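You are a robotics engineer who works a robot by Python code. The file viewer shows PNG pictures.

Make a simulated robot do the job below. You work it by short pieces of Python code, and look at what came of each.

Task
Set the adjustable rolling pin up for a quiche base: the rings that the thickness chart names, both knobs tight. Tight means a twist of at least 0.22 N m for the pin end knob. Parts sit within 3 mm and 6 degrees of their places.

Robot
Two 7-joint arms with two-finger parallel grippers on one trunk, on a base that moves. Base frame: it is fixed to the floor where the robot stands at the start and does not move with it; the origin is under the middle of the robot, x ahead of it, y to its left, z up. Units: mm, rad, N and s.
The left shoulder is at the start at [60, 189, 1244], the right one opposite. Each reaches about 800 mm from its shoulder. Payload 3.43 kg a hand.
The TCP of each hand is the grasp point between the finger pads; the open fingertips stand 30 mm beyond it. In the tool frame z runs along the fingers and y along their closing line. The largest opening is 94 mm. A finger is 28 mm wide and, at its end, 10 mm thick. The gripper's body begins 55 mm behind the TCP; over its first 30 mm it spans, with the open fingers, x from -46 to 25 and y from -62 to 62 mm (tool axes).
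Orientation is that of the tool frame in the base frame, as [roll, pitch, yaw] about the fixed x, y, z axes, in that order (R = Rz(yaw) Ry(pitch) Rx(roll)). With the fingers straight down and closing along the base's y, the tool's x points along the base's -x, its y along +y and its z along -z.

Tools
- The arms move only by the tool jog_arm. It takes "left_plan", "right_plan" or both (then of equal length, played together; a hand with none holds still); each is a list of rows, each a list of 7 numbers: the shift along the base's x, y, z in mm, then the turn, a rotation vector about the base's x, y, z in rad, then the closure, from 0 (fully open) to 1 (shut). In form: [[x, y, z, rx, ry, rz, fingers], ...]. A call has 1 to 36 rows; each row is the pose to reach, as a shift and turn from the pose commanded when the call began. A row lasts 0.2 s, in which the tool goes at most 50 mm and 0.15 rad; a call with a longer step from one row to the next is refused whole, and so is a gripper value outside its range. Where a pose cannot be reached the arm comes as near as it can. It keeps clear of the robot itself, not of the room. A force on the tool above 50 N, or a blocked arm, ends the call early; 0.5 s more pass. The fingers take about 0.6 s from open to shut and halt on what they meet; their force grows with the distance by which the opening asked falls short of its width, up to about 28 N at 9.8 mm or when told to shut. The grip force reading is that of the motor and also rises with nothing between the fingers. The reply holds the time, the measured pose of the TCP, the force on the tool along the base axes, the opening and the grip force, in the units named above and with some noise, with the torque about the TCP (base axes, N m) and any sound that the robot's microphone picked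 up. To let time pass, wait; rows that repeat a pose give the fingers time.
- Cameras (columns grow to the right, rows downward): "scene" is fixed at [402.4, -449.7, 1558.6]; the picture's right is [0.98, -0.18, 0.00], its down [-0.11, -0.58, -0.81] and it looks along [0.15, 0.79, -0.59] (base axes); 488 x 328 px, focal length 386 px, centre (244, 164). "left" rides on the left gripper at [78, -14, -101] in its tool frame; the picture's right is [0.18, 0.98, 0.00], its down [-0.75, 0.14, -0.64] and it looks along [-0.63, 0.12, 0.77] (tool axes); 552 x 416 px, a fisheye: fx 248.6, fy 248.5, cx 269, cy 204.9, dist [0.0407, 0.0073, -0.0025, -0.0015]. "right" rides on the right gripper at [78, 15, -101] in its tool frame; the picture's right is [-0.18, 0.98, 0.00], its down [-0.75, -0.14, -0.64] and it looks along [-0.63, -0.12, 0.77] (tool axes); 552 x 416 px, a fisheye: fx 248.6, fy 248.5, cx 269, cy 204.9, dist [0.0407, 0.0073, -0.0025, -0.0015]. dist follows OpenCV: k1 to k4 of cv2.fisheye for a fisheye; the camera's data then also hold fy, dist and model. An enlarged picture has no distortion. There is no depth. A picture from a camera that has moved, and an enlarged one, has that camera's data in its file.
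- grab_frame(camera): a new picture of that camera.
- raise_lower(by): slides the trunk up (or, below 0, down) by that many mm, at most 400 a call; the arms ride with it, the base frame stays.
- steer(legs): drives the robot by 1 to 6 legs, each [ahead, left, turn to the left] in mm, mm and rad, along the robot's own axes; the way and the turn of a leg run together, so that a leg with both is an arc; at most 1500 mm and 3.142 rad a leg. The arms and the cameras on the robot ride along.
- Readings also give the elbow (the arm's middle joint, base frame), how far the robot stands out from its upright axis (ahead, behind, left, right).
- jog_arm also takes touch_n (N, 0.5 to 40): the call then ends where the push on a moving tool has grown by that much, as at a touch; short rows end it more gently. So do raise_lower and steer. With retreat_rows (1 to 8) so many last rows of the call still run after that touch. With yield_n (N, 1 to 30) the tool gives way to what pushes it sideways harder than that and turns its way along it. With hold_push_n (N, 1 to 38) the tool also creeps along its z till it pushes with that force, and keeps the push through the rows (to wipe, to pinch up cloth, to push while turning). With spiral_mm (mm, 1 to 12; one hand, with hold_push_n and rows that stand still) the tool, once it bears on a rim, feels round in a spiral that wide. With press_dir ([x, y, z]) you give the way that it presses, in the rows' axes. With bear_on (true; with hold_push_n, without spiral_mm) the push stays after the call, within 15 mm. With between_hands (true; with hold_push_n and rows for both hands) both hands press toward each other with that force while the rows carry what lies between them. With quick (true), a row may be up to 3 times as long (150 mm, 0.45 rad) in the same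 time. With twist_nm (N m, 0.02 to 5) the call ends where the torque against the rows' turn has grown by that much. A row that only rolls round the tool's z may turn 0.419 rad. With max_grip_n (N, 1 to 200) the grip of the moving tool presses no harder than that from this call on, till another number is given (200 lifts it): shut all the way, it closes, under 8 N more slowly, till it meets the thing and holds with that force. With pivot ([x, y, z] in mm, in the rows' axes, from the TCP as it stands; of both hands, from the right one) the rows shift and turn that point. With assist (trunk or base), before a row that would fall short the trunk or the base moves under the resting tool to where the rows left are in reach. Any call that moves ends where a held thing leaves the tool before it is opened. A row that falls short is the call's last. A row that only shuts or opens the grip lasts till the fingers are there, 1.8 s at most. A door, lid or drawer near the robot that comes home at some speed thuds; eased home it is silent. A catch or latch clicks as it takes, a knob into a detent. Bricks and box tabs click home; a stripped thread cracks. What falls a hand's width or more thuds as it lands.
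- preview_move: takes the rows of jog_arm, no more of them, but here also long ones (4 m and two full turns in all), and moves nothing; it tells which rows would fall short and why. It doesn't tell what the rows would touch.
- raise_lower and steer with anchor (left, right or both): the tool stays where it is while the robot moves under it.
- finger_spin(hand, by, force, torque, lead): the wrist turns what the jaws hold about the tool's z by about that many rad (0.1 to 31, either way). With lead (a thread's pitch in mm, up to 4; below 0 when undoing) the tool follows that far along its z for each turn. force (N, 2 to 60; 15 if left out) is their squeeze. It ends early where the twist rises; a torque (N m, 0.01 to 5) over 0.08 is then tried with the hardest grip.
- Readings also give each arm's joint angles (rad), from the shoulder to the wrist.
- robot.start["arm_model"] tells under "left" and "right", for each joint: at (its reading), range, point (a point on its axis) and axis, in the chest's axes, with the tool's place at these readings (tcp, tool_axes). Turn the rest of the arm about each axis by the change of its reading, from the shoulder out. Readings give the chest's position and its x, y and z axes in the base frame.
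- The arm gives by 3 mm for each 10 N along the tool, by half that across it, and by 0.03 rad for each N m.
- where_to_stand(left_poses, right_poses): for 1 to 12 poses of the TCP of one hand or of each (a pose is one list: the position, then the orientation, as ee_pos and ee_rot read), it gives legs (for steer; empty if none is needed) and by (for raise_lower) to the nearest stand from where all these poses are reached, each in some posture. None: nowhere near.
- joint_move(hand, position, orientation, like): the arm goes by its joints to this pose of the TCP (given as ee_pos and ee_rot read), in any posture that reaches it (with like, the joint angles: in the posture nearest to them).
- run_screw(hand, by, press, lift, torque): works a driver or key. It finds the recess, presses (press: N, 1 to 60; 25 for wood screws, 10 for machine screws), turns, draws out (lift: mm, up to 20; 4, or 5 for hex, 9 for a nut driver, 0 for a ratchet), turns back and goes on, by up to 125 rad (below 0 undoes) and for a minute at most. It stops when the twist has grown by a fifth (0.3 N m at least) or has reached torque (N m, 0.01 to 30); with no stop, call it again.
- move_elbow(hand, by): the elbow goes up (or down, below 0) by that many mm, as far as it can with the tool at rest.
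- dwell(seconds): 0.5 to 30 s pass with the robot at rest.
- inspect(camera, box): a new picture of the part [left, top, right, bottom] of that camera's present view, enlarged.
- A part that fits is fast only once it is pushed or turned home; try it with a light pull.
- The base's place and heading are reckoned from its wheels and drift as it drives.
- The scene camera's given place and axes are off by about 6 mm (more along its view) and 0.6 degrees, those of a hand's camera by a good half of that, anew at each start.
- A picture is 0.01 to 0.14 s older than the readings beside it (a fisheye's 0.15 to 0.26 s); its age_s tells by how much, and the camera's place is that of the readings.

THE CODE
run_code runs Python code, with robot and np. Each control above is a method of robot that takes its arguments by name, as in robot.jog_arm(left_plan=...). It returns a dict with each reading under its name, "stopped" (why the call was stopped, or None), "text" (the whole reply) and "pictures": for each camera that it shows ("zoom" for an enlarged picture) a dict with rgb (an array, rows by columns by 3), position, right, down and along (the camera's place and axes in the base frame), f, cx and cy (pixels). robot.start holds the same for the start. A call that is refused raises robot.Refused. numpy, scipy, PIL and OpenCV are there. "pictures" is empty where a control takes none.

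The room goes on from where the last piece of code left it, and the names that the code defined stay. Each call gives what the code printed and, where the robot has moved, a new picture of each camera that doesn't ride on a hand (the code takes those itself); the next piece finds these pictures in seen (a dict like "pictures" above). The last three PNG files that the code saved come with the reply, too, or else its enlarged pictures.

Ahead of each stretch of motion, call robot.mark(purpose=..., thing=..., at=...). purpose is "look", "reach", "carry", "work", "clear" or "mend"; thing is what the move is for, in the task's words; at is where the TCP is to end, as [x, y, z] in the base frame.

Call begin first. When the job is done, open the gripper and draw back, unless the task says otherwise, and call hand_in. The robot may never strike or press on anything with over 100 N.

Request:
begin()

```text
The code runs in /workdir/runs/start0.
clock: 0.0
left_ee_pos: [322.7, 433.7, 1114.5]
left_ee_rot: [-3.141, -0.002, -3.142]
left_force: [-0.4, 0.6, 0.1]
left_torque: [0.01, 0.02, 0.04]
left_opening: 94.1
left_grip_force: 0.1
left_joint angles: [0.75, 0.29, 0.293, 1.887, 0.0, 0.674, -0.749]
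left_elbow: [179.5, 297.0, 1508.3]
right_ee_pos: [316.1, -149.3, 1078.5]
right_ee_rot: [-3.141, 0.0, 3.141]
right_force: [0.0, 0.2, -0.7]
right_torque: [0.03, 0.0, 0.02]
right_opening: 94.1
right_grip_force: 0.1
right_joint angles: [-0.148, -0.051, 0.653, 2.096, 0.0, 0.443, 0.148]
right_elbow: [168.5, -173.4, 1511.4]
trunk travel left (down, up): [-816.0, 174.0]
robot x, y, heading: [0.1, -2.7, 0.001]
stands out: [377.0, 230.0, 495.0, 262.0]
chest position: [0.9, 1.1, 1243.4]
chest axes: [[1.0, 0.0, -0.0009], [0.0, 1.0, -0.0008], [0.0009, 0.0008, 1.0]]
at 0 s; pictures: scene
```

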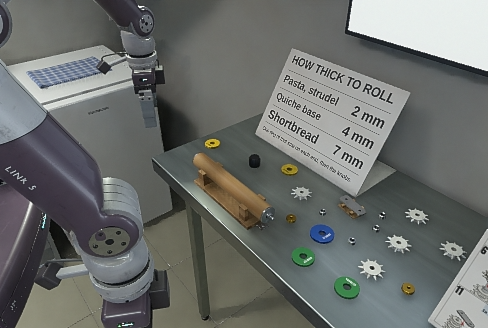

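```python
from PIL import Image
import cv2, json
print(robot.start.keys())
print(json.dumps(robot.start['arm_model'],default=str)[:4000])
def sv(p,name): Image.fromarray(p['rgb']).save(name)
r=robot.inspect(camera='scene',box=[245,35,425,205]); print(r['text']); sv(r['pictures']['zoom'],'a.png')
r=robot.inspect(camera='scene',box=[175,125,315,240]); sv(r['pictures']['zoom'],'b.png');zb=r['pictures']['zoom']
r=robot.inspect(camera='scene',box=[270,180,470,320]); sv(r['pictures']['zoom'],'c.png');zc=r['pictures']['zoom']
print({k:v for k,v in zc.items() if k!='rgb'}, zc['rgb'].shape)
```

```text
dict_keys(['stopped', 'text', 'clock', 'left_ee_pos', 'left_ee_rot', 'left_force', 'left_torque', 'left_opening', 'left_grip_force', 'left_joint angles', 'left_elbow', 'right_ee_pos', 'right_ee_rot', 'right_force', 'right_torque', 'right_opening', 'right_grip_force', 'right_joint angles', 'right_elbow', 'trunk travel left (down, up)', 'robot x, y, heading', 'stands out', 'chest position', 'chest axes', 'pictures', 'arm_model'])
{"left": {"at": [0.74997, 0.28903, 0.29339, 1.886, -0.0007, 0.67282, -0.74944], "range": [[-2.25147, 2.25147], [-0.31416, 2.70526], [-0.45379, 1.65806], [0.03491, 2.56563], [-2.86234, 2.86234], [-2.00713, 0.95993], [-3.00197, 3.00197]], "point": [[59.0, 187.9, -99.4], [58.9, 187.9, 0.6], [91.9, 218.6, 152.8], [176.9, 297.8, 266.5], [236.2, 353.1, 220.5], [320.2, 431.3, 76.8], [320.3, 431.4, 6.8]], "axis": [[-0.0009, -0.0008, 1.0], [-0.6816, 0.7317, 0.0], [-0.6816, 0.7317, 0.0], [-0.6816, 0.7317, 0.0], [-0.4569, -0.4255, 0.7812], [-0.6812, 0.7321, 0.0004], [-0.0008, -0.0012, 1.0]], "slides": [false, false, false, false, false, false, false], "tcp": [320.4, 431.6, -128.2], "tool_axes": [[-1.0, -0.0001, -0.0008], [-0.0001, 1.0, 0.0012], [0.0008, 0.0012, -1.0]]},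 "right": {"at": [-0.148, -0.05131, 0.65258, 2.09666, -0.00017, 0.44366, 0.148], "range": [[-2.25147, 2.25147], [-0.31416, 2.70526], [-0.45379, 1.65806], [0.03491, 2.56563], [-2.86234, 2.86234], [-2.00713, 0.95993], [-3.00197, 3.00197]], "point": [[59.0, -189.7, -99.7], [58.9, -189.8, 0.3], [50.7, -191.1, 158.9], [167.7, -173.7, 270.3], [235.5, -163.6, 207.0], [313.7, -151.8, 41.0], [313.8, -151.8, -29.0]], "axis": [[0.0009, 0.0008, -1.0], [-0.1475, 0.9891, 0.0006], [-0.1475, 0.9891, 0.0006], [-0.1475, 0.9891, 0.0006], [0.4253, 0.064, -0.9028], [-0.1476, 0.989, 0.0006], [0.0008, 0.0007, -1.0]], "slides": [false, false, false, false, false, false, false], "tcp": [313.9, -151.7, -164.0], "tool_axes": [[-1.0, -0.0001, -0.0008], [-0.0001, 1.0, 0.0007], [0.0008, 0.0007, -1.0]]}}
1.93 times; it has an f, cx and cy of its own
{'position': array([ 402.4, -449.7, 1558.6]), 'right': array([ 0.9833, -0.1821,  0.    ]), 'down': array([-0.1079, -0.5828, -0.8054]), 'along': array([ 0.1467,  0.792 , -0.5927]), 'f': 904.7, 'cx': -51.2, 'cy': -37.5, 'age_s': 0.121} (328, 488, 3)
at 0 s; pictures: a.png, b.png, c.png
```

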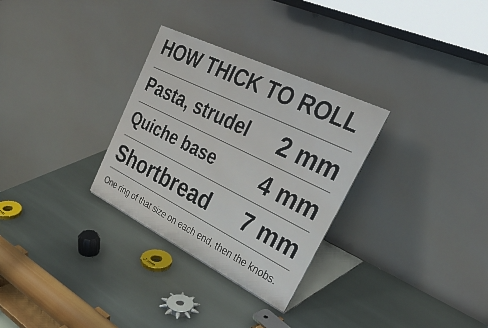

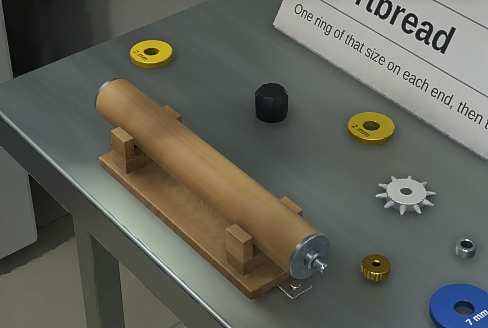

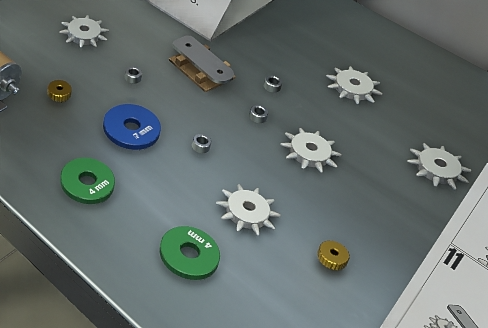

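```python
def zoom(cam,box,name,scale=2):
    r=robot.inspect(camera=cam,box=box); p=r['pictures']['zoom']
    im=Image.fromarray(p['rgb']); im=im.resize((im.width*scale,im.height*scale),Image.LANCZOS); im.save(name); return p
def grab(cam,name=None,scale=2):
    r=robot.grab_frame(camera=cam); p=r['pictures'][cam]
    if name:
        im=Image.fromarray(p['rgb']); im=im.resize((im.width*scale,im.height*scale),Image.LANCZOS); im.save(name)
    return p
L0=grab('left','a.png');R0=grab('right','b.png');S0=grab('scene','c.png')
for p in (L0,R0,S0): print({k:v for k,v in p.items() if k!='rgb'})
```

```text
{'position': array([ 245.1,  417.3, 1215.8]), 'right': array([-0.1835,  0.983 ,  0.001 ]), 'down': array([0.7537, 0.14  , 0.6421]), 'along': array([ 0.6311,  0.1185, -0.7667]), 'f': 248.6, 'cx': 269.0, 'cy': 204.9, 'fy': 248.5, 'dist': array([ 0.0407,  0.0073, -0.0025, -0.0015]), 'model': 'fisheye', 'age_s': 0.187}
{'position': array([ 238.7, -134.2, 1180. ]), 'right': array([ 1.838e-01,  9.829e-01, -7.000e-04]), 'down': array([ 0.7544, -0.1406,  0.6411]), 'along': array([ 0.6301, -0.1184, -0.7675]), 'f': 248.6, 'cx': 269.0, 'cy': 204.9, 'fy': 248.5, 'dist': array([ 0.0407,  0.0073, -0.0025, -0.0015]), 'model': 'fisheye', 'age_s': 0.24}
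{'position': array([ 402.4, -449.7, 1558.6]), 'right': array([ 0.9833, -0.1821,  0.    ]), 'down': array([-0.1079, -0.5828, -0.8054]), 'along': array([ 0.1467,  0.792 , -0.5927]), 'f': 386.1, 'cx': 244.0, 'cy': 164.0, 'age_s': 0.121}
at 0 s; pictures: a.png, b.png, c.png
```

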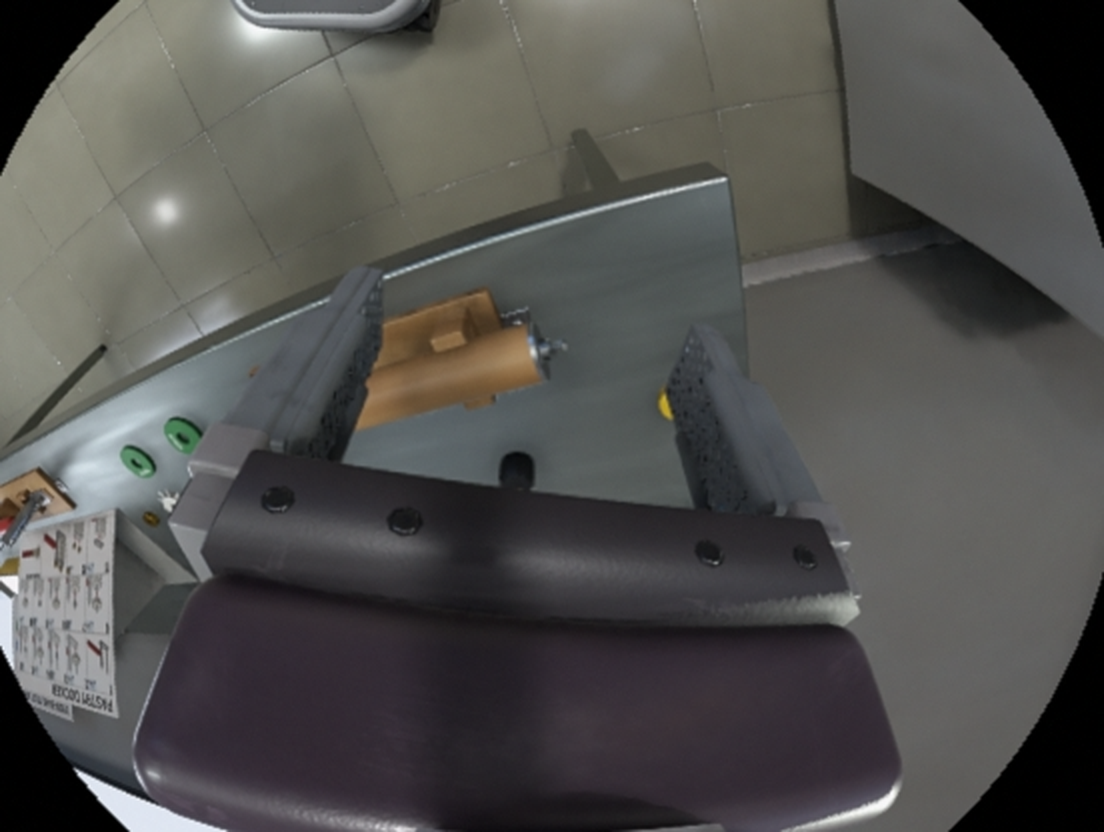

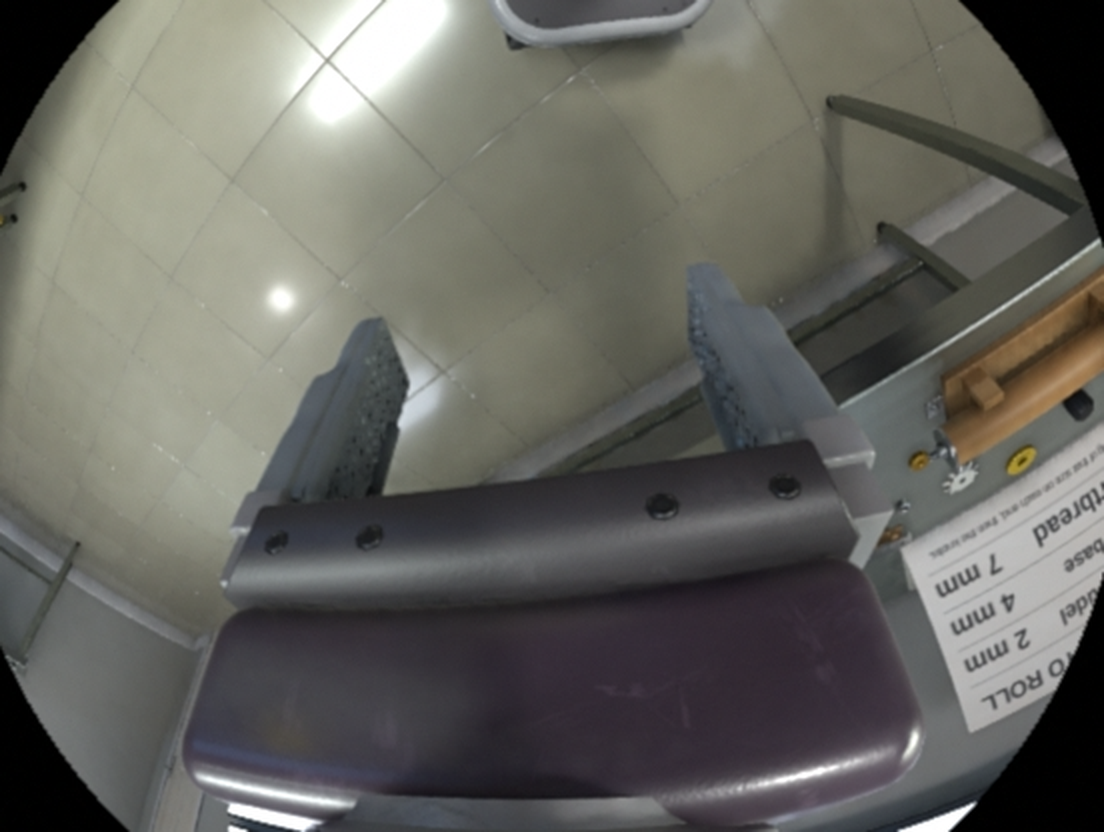

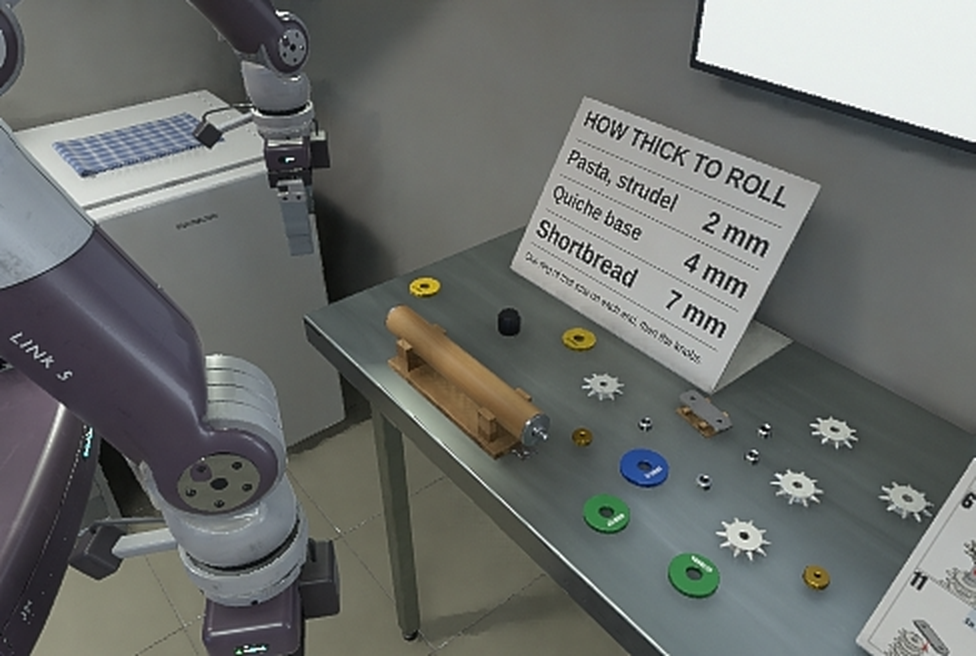

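```python
zl1=zoom('left',[0,190,110,310],'a.png')
zl2=zoom('left',[215,135,305,250],'b.png')
zr1=zoom('right',[440,140,552,280],'c.png')
```

```text
at 0 s; pictures: a.png, b.png, c.png
```

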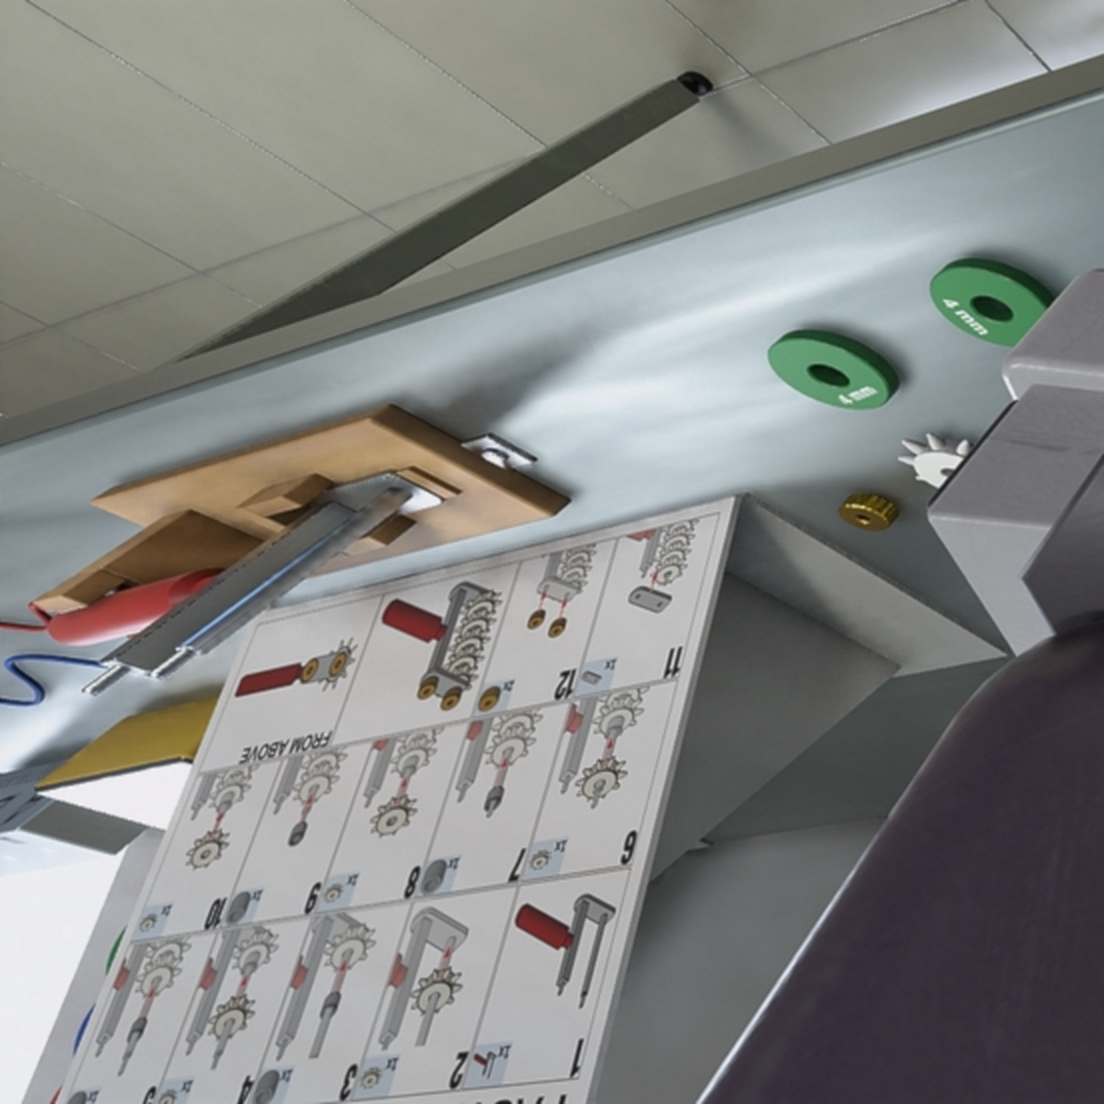

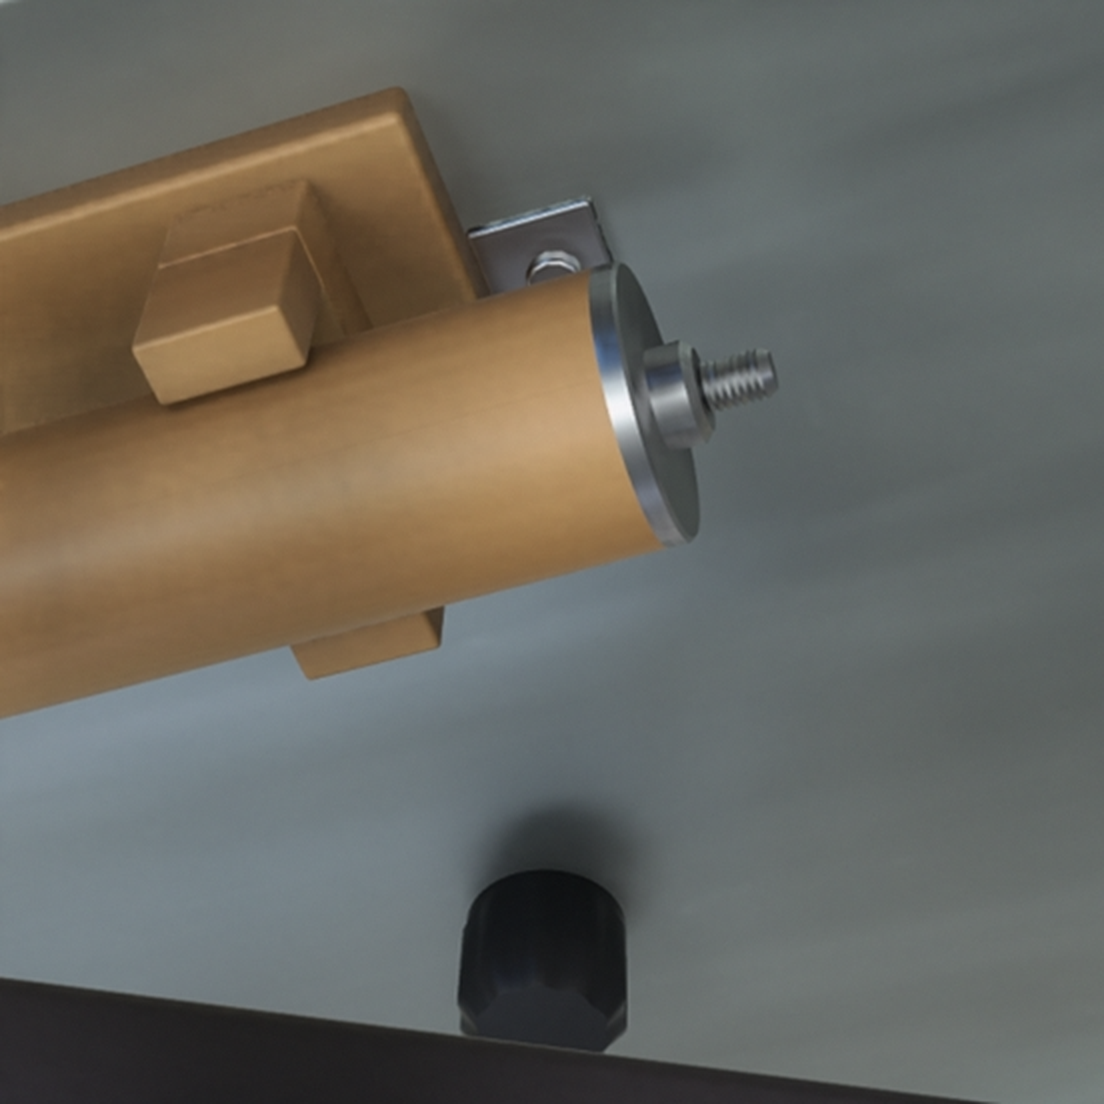

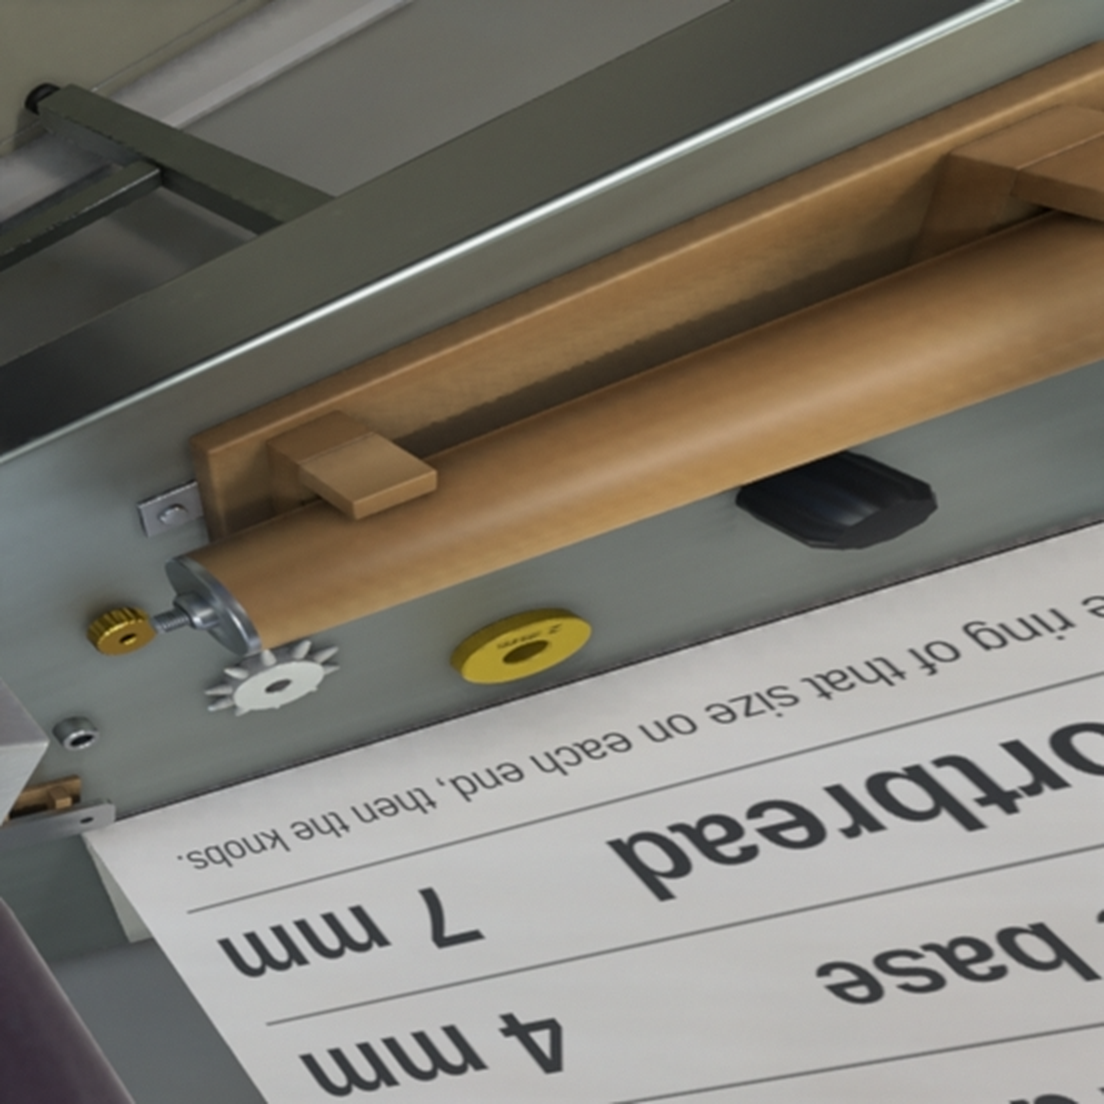

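```python
zs1=zoom('scene',[235,190,305,240],'a.png')
zs2=zoom('scene',[185,130,270,185],'b.png')
zs3=zoom('scene',[400,225,488,328],'c.png')
```

```text
at 0 s; pictures: a.png, b.png, c.png
```

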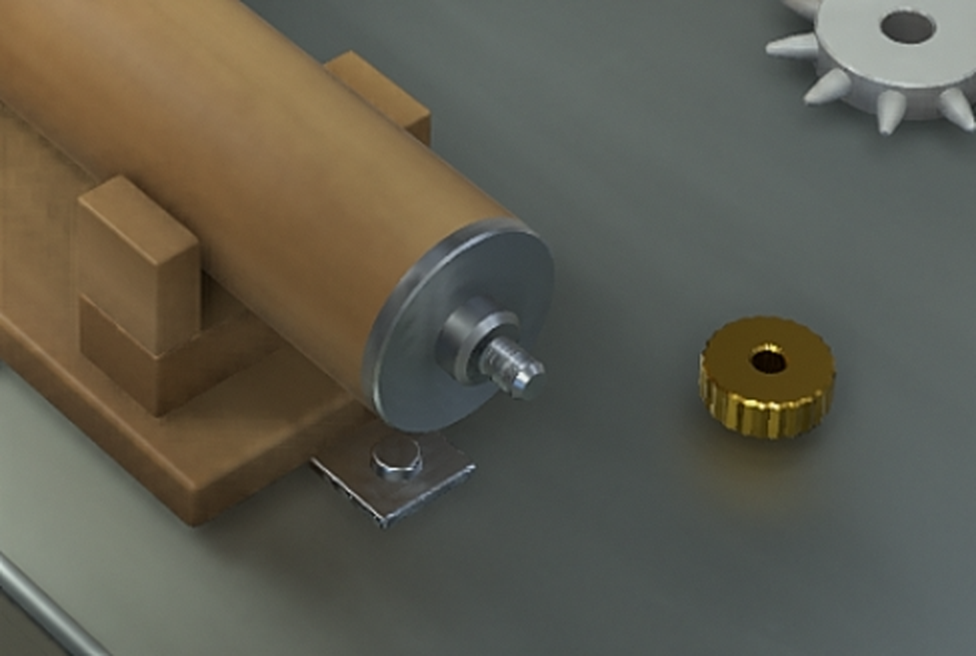

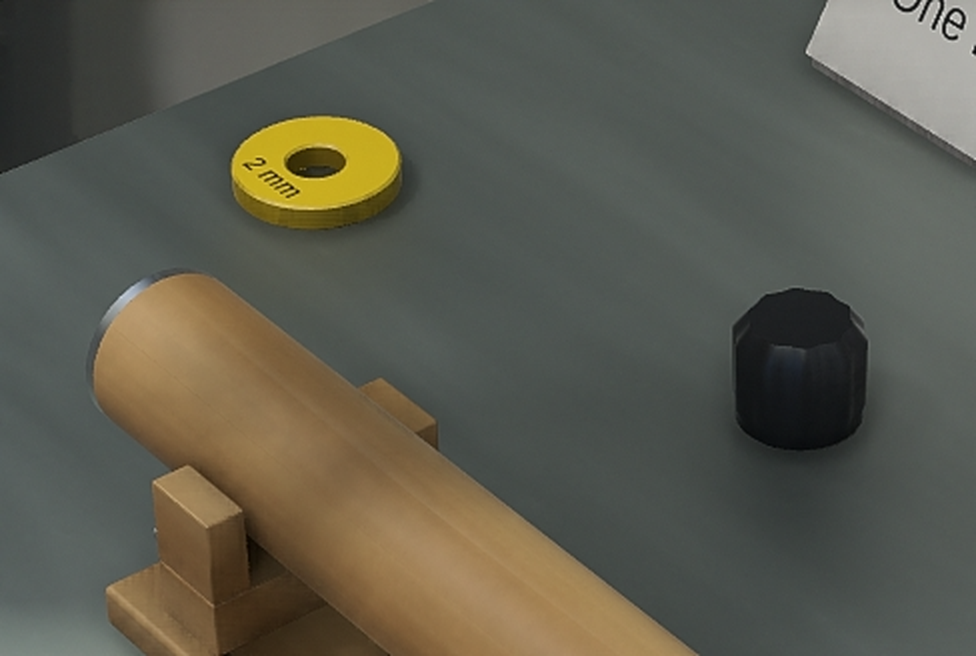

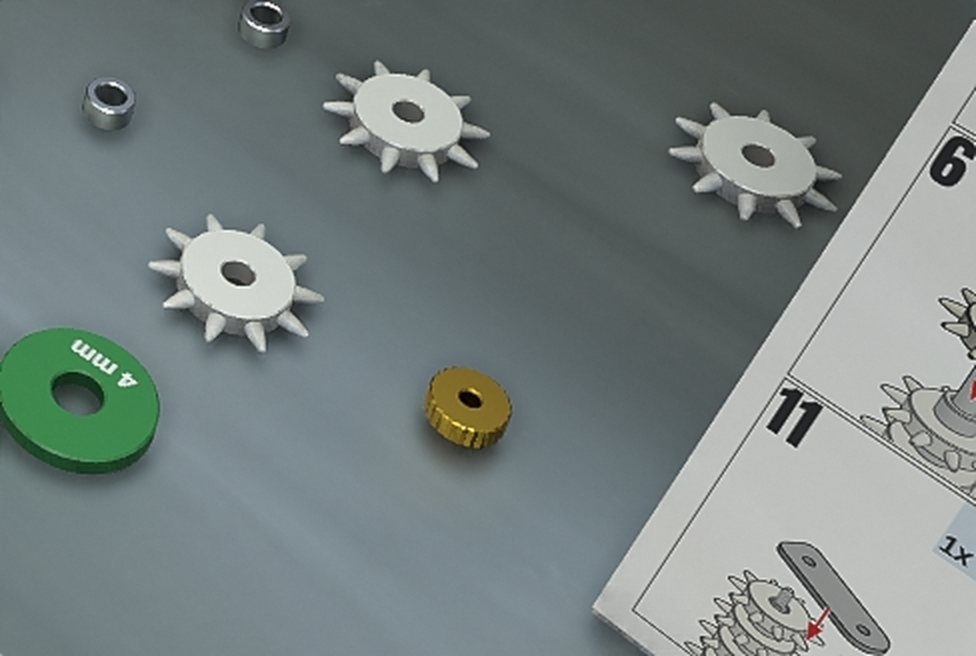

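```python
def ray(p,u,v,scale=1):
    # pixel coords in a picture scaled by 'scale'
    u=(u+0.5)/scale-0.5; v=(v+0.5)/scale-0.5
    x=(u-p['cx'])/p['f']; y=(v-p['cy'])/p.get('fy',p['f'])
    if p.get('model')=='fisheye':
        rd=np.hypot(x,y); th=rd; k=p['dist']
        for _ in range(30):
            f=th*(1+k[0]*th**2+k[1]*th**4+k[2]*th**6+k[3]*th**8)-rd
            th-=f/(1+3*k[0]*th**2+5*k[1]*th**4+7*k[2]*th**6+9*k[3]*th**8)
        d=np.array([x/rd*np.sin(th),y/rd*np.sin(th),np.cos(th)]) if rd>0 else np.array([0,0,1.])
    else: d=np.array([x,y,1.])
    w=d[0]*np.array(p['right'])+d[1]*np.array(p['down'])+d[2]*np.array(p['along'])
    return np.array(p['position'],float), w/np.linalg.norm(w)
def proj(p,X,scale=1):
    d=np.array(X,float)-p['position']; c=np.stack([d@p['right'],d@p['down'],d@p['along']],-1)
    if p.get('model')=='fisheye':
        r=np.hypot(c[...,0],c[...,1]); th=np.arctan2(r,c[...,2]); k=p['dist']
        t=th*(1+k[0]*th**2+k[1]*th**4+k[2]*th**6+k[3]*th**8); x=c[...,0]/r*t; y=c[...,1]/r*t
    else: x=c[...,0]/c[...,2]; y=c[...,1]/c[...,2]
    uv=np.stack([x*p['f']+p['cx'],y*p.get('fy',p['f'])+p['cy']],-1)
    return (uv+0.5)*scale-0.5
def tri(*rays):
    A=np.zeros((3,3));b=np.zeros(3)
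    for o,d in rays:
        M=np.eye(3)-np.outer(d,d);A+=M;b+=M@o
    X=np.linalg.solve(A,b)
    return X,[round(float(np.linalg.norm(np.cross(X-o,d))),1) for o,d in rays]
def onz(r,z):
    o,d=r; return o+d*(z-o[2])/d[2]
np.set_printoptions(precision=3,suppress=True)
print({k:v for k,v in zl2.items() if k!='rgb'})
print('knob top',tri(ray(zs2,800,317,2),ray(zl2,542,1020,2),ray(zr1,868,520,2)))
print('knob top SL',tri(ray(zs2,800,317,2),ray(zl2,542,1020,2)))
print('stud R tip',tri(ray(zs1,532,385,2),ray(zr1,157,624,2)))
print('brass',tri(ray(zs1,768,357,2),ray(zr1,128,639,2)))
print('base corner R',tri(ray(zs1,194,490,2),ray(zr1,206,450,2)))
print('base corner L',tri(ray(zs2,108,588,2),ray(zl2,400,115,2)))
print('post L top',tri(ray(zs2,198,495,2),ray(zl2,220,355,2)))
print('post R top',tri(ray(zs1,140,220,2),ray(zr1,396,492,2)))
print('green1',tri(ray(zc,88,177,1),ray(zl1,990,310,2)))
print('green2',tri(ray(zc,190,249,1),ray(zl1,829,375,2)))
print('brass2',tri(ray(zc,335,251,1),ray(zl1,863,514,2)))
print('table corner',tri(ray(S0,304,318,2),ray(L0,727,178,2)))
zl3=zoom('left',[0,225,50,365],'a.png')
zs4=zoom('scene',[330,140,488,260],'b.png')
zs5=zoom('scene',[205,150,300,215],'c.png')
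```

```text
{'position': array([ 245.1,  417.3, 1215.8]), 'right': array([-0.183,  0.983,  0.001]), 'down': array([0.754, 0.14 , 0.642]), 'along': array([ 0.631,  0.118, -0.767]), 'f': 1155.9, 'cx': 320.0, 'cy': 337.2, 'age_s': 0.187}
knob top (array([602.494, 465.324, 893.821]), [3.3, 2.6, 5.1])
knob top SL (array([603.251, 464.063, 897.169]), [0.9, 0.9])
stud R tip (array([591.889, 188.653, 906.861]), [0.8, 0.8])
brass (array([649.341, 223.766, 869.587]), [1.2, 1.2])
base corner R (array([534.39 , 212.97 , 865.818]), [1.0, 1.0])
base corner L (array([418.573, 411.176, 876.245]), [1.2, 1.2])
post L top (array([441.427, 389.899, 917.878]), [1.2, 1.2])
post R top (array([529.922, 245.623, 906.719]), [0.3, 0.3])
green1 (array([636.736,  91.056, 879.746]), [1.7, 1.7])
green2 (array([700.347,  -3.756, 879.974]), [2.0, 2.0])
brass2 (array([821.384, -32.671, 884.303]), [3.1, 3.1])
table corner (array([297.291, 568.281, 856.289]), [0.4, 0.4])
at 0 s; pictures: a.png, b.png, c.png
```

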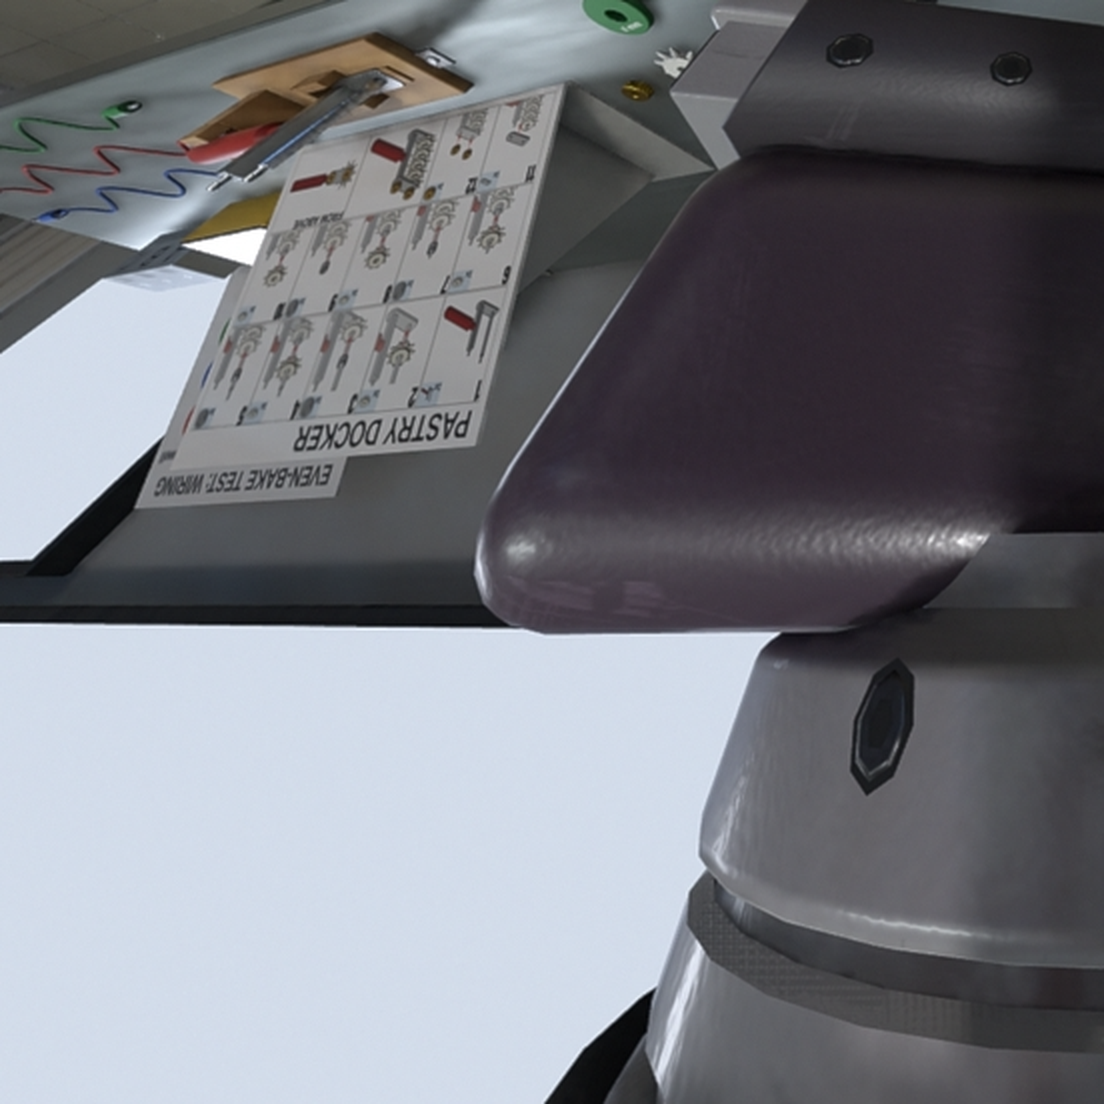

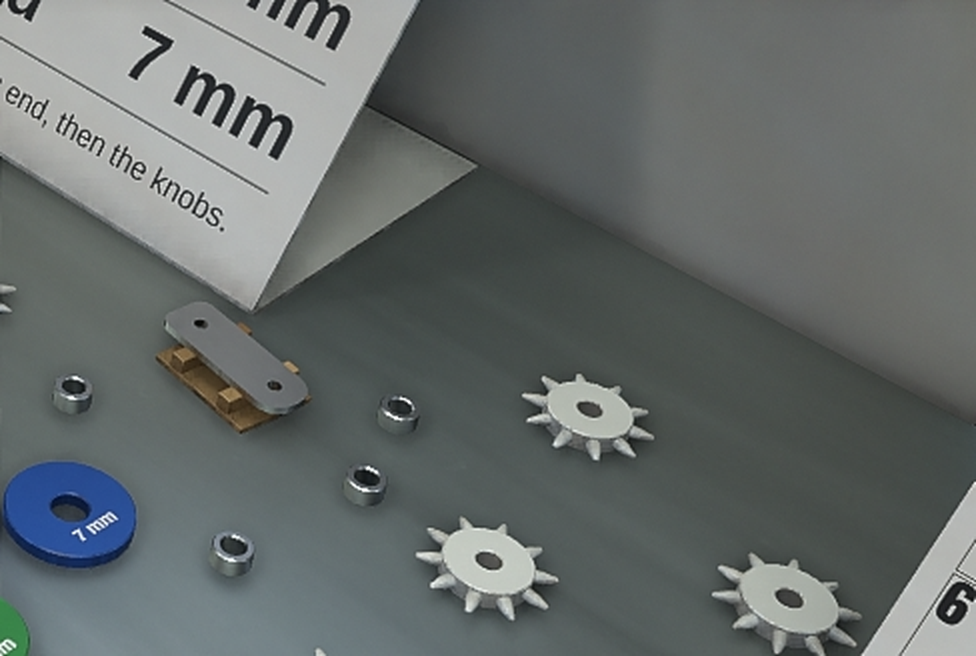

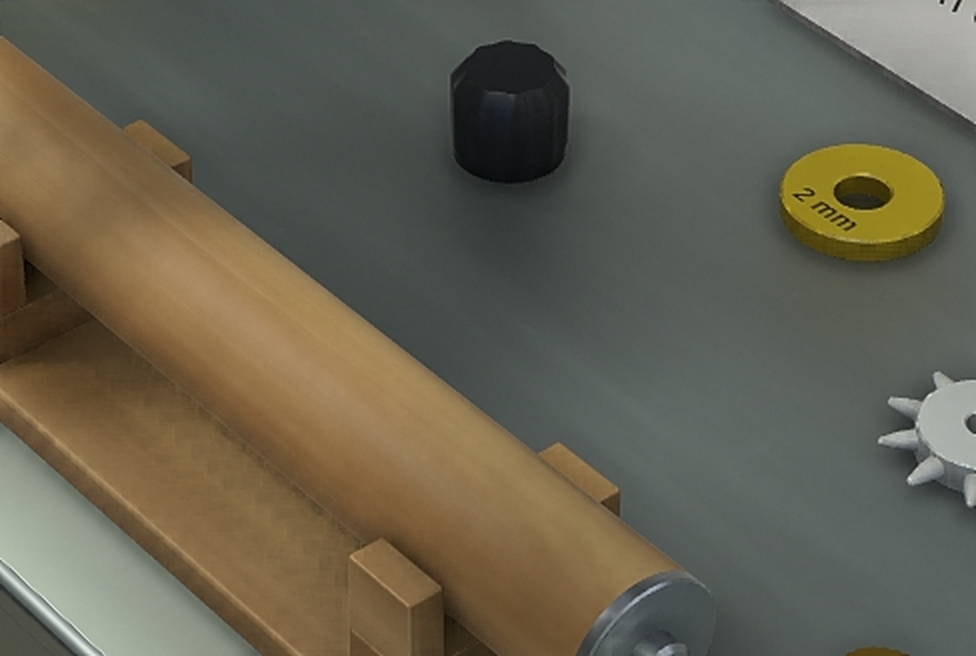

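```python
O=np.array([297.,568,0]); eu=np.array([0.5,-0.866,0]); ev=np.array([0.866,0.5,0])
def ortho(p,z=862,U=(-100,1500),V=(-50,700),s=1.5):
    us=np.arange(U[0],U[1],s); vs=np.arange(V[1],V[0],-s)
    X=O+us[None,:,None]*eu+vs[:,None,None]*ev+np.array([0,0,z])
    uv=proj(p,X).astype(np.float32)
    return cv2.remap(p['rgb'],uv[...,0],uv[...,1],cv2.INTER_CUBIC)
for p,n in ((S0,'a'),(L0,'b'),(R0,'c')): Image.fromarray(ortho(p)).save(n+'.png')
```

```text
at 0 s; pictures: a.png, b.png, c.png
```

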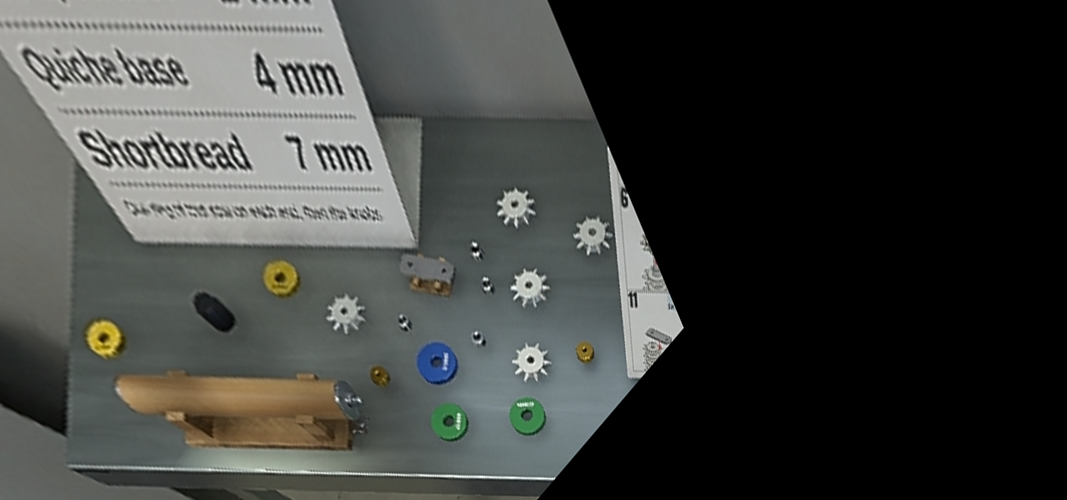

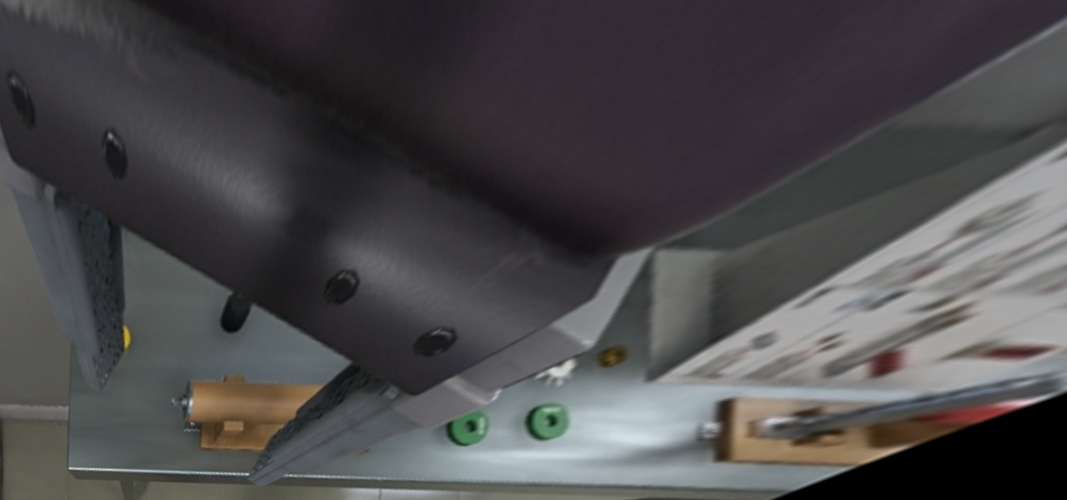

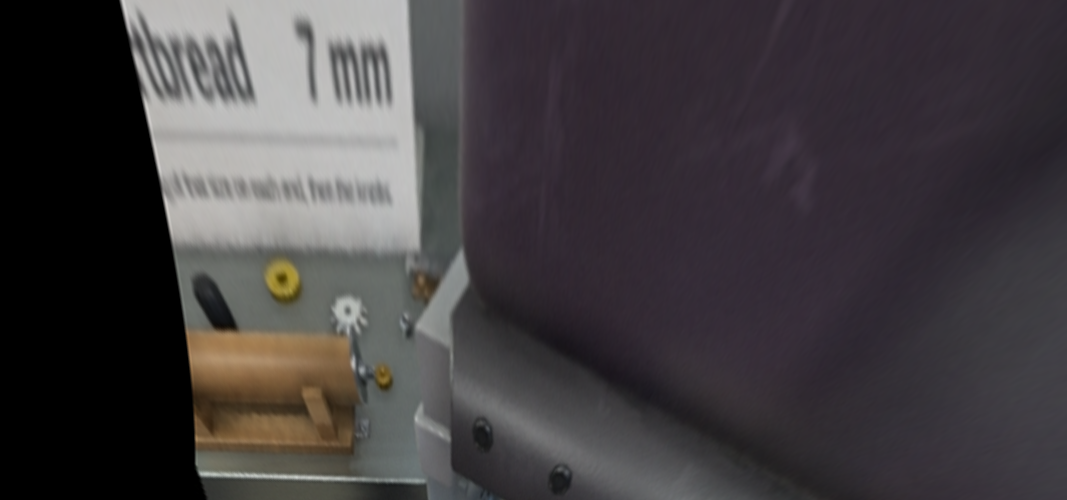

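```python
zl4=zoom('left',[0,215,25,300],'a.png')
zr2=zoom('right',[0,60,110,360],'b.png')
zs6=zoom('scene',[0,40,170,200],'c.png')
```

```text
at 0 s; pictures: a.png, b.png, c.png
```

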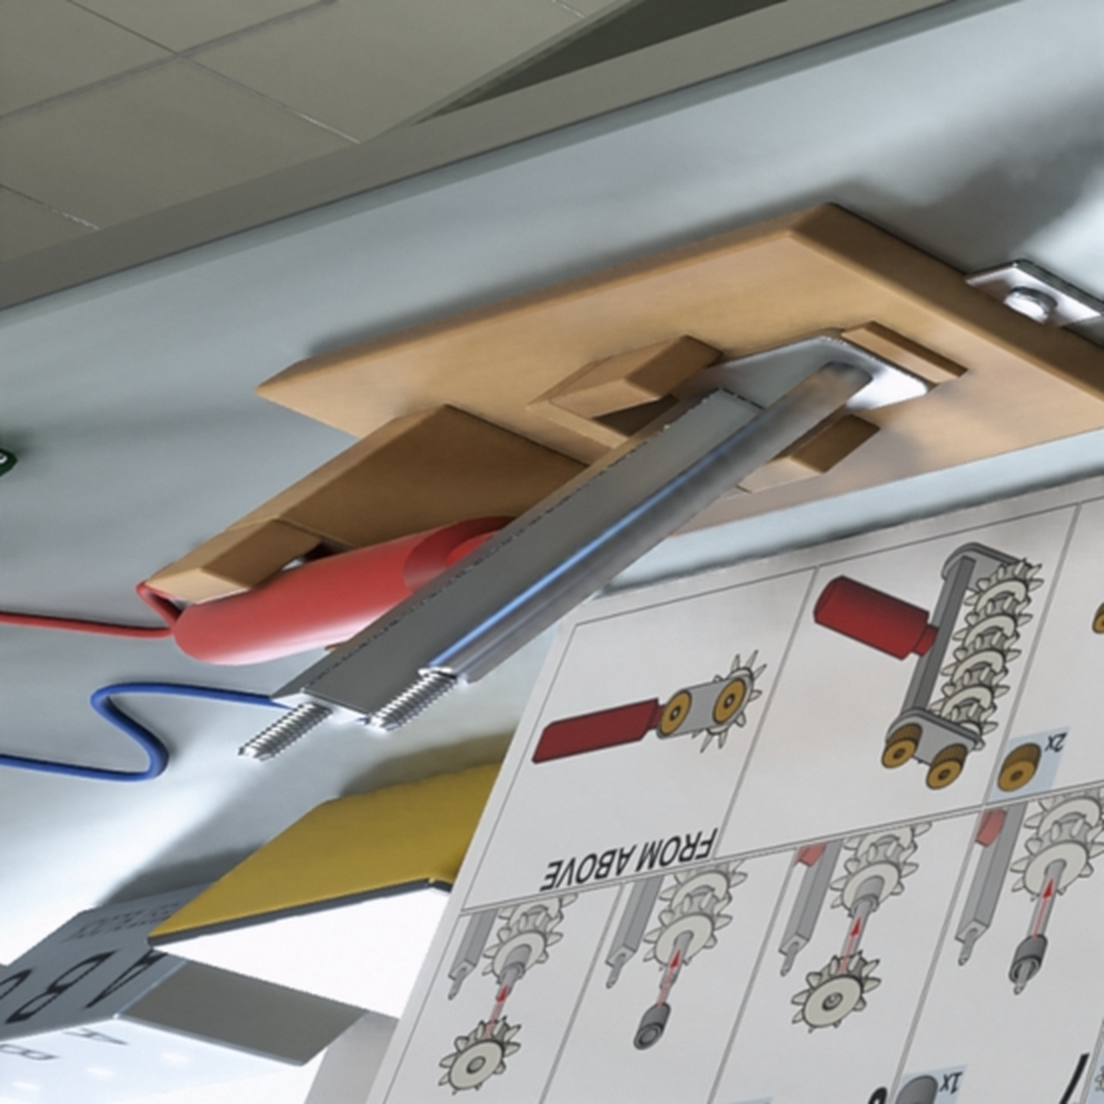

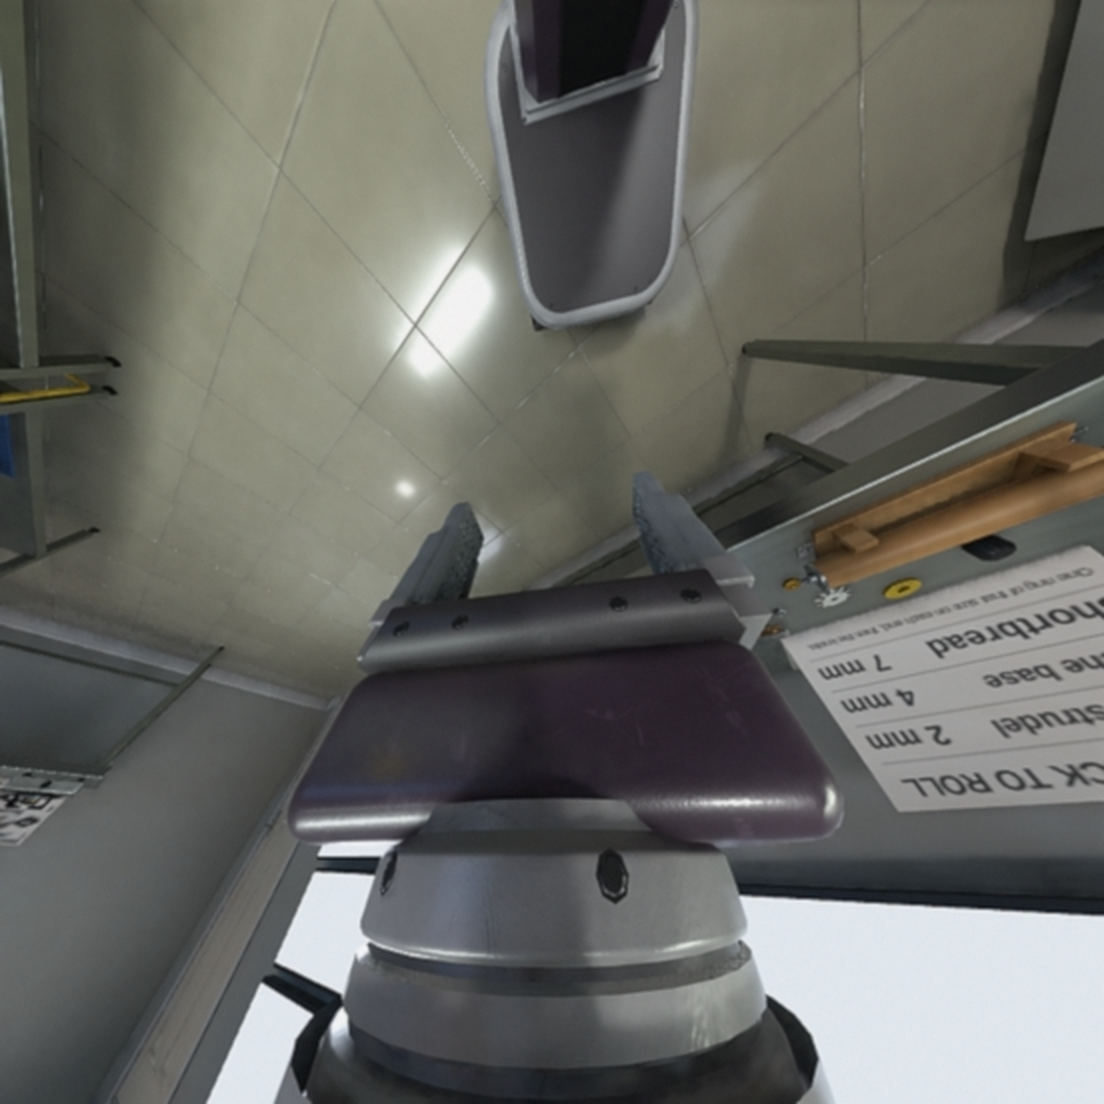

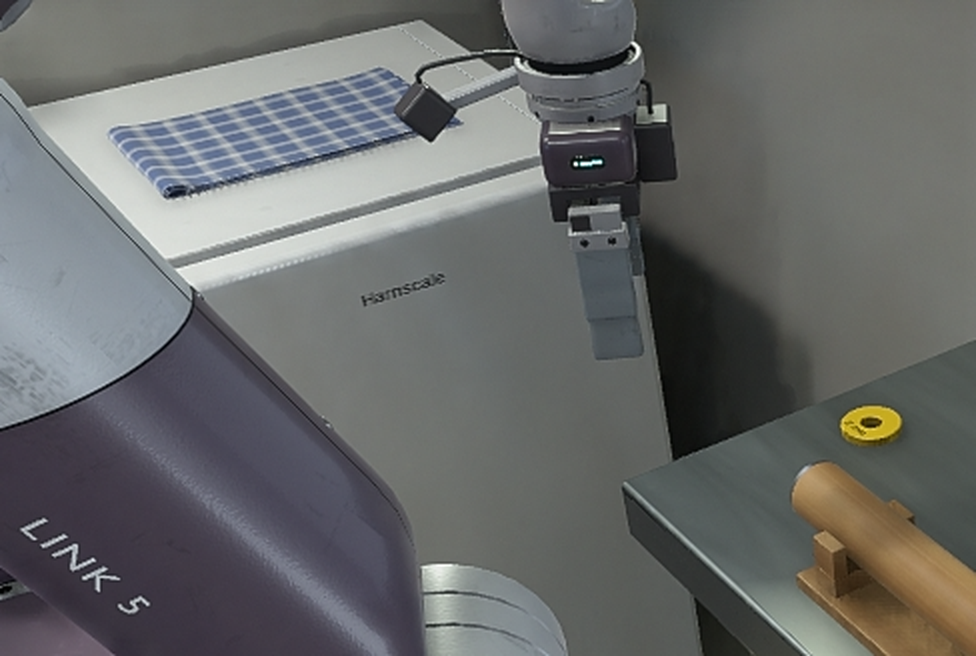

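```python
zr3=zoom('right',[530,130,552,250],'a.png')
zs7=zoom('scene',[225,95,295,145],'b.png')
zl5=zoom('left',[55,255,105,325],'c.png')
def uvz(X): 
    d=np.array(X)-O; return np.array([d@eu,d@ev,d[2]])
for px in [(520,38),(570,45),(690,22),(497,0)]: print(onz(ray(R0,*px,2),150))
for px in [(860,175),(1090,330),(960,235)]: print('fridge',onz(ray(L0,*px,2),0),uvz(onz(ray(L0,*px,2),0)))
print('leg',uvz(onz(ray(L0,580,132,2),0)))
print('fridge scene',uvz(onz(ray(S0,343,418,2),0)),uvz(onz(ray(S0,290,450,2),0)))
```

```text
[ 195.581 -161.716  150.   ]
[225.488 -72.96  150.   ]
[205.989 159.315 150.   ]
[ 114.779 -188.54   150.   ]
fridge [ 291.449 1292.828    0.   ] [-630.477  357.607    0.   ]
fridge [ 379.963 2827.834   -0.   ] [-1915.535  1201.763    -0.   ]
fridge [ 321.974 1745.126    0.   ] [-1006.904   610.19      0.   ]
leg [71.088 77.785  0.   ]
fridge scene [-616.807  343.826    0.   ] [-600.947  160.872    0.   ]
at 0 s; pictures: a.png, b.png, c.png
```

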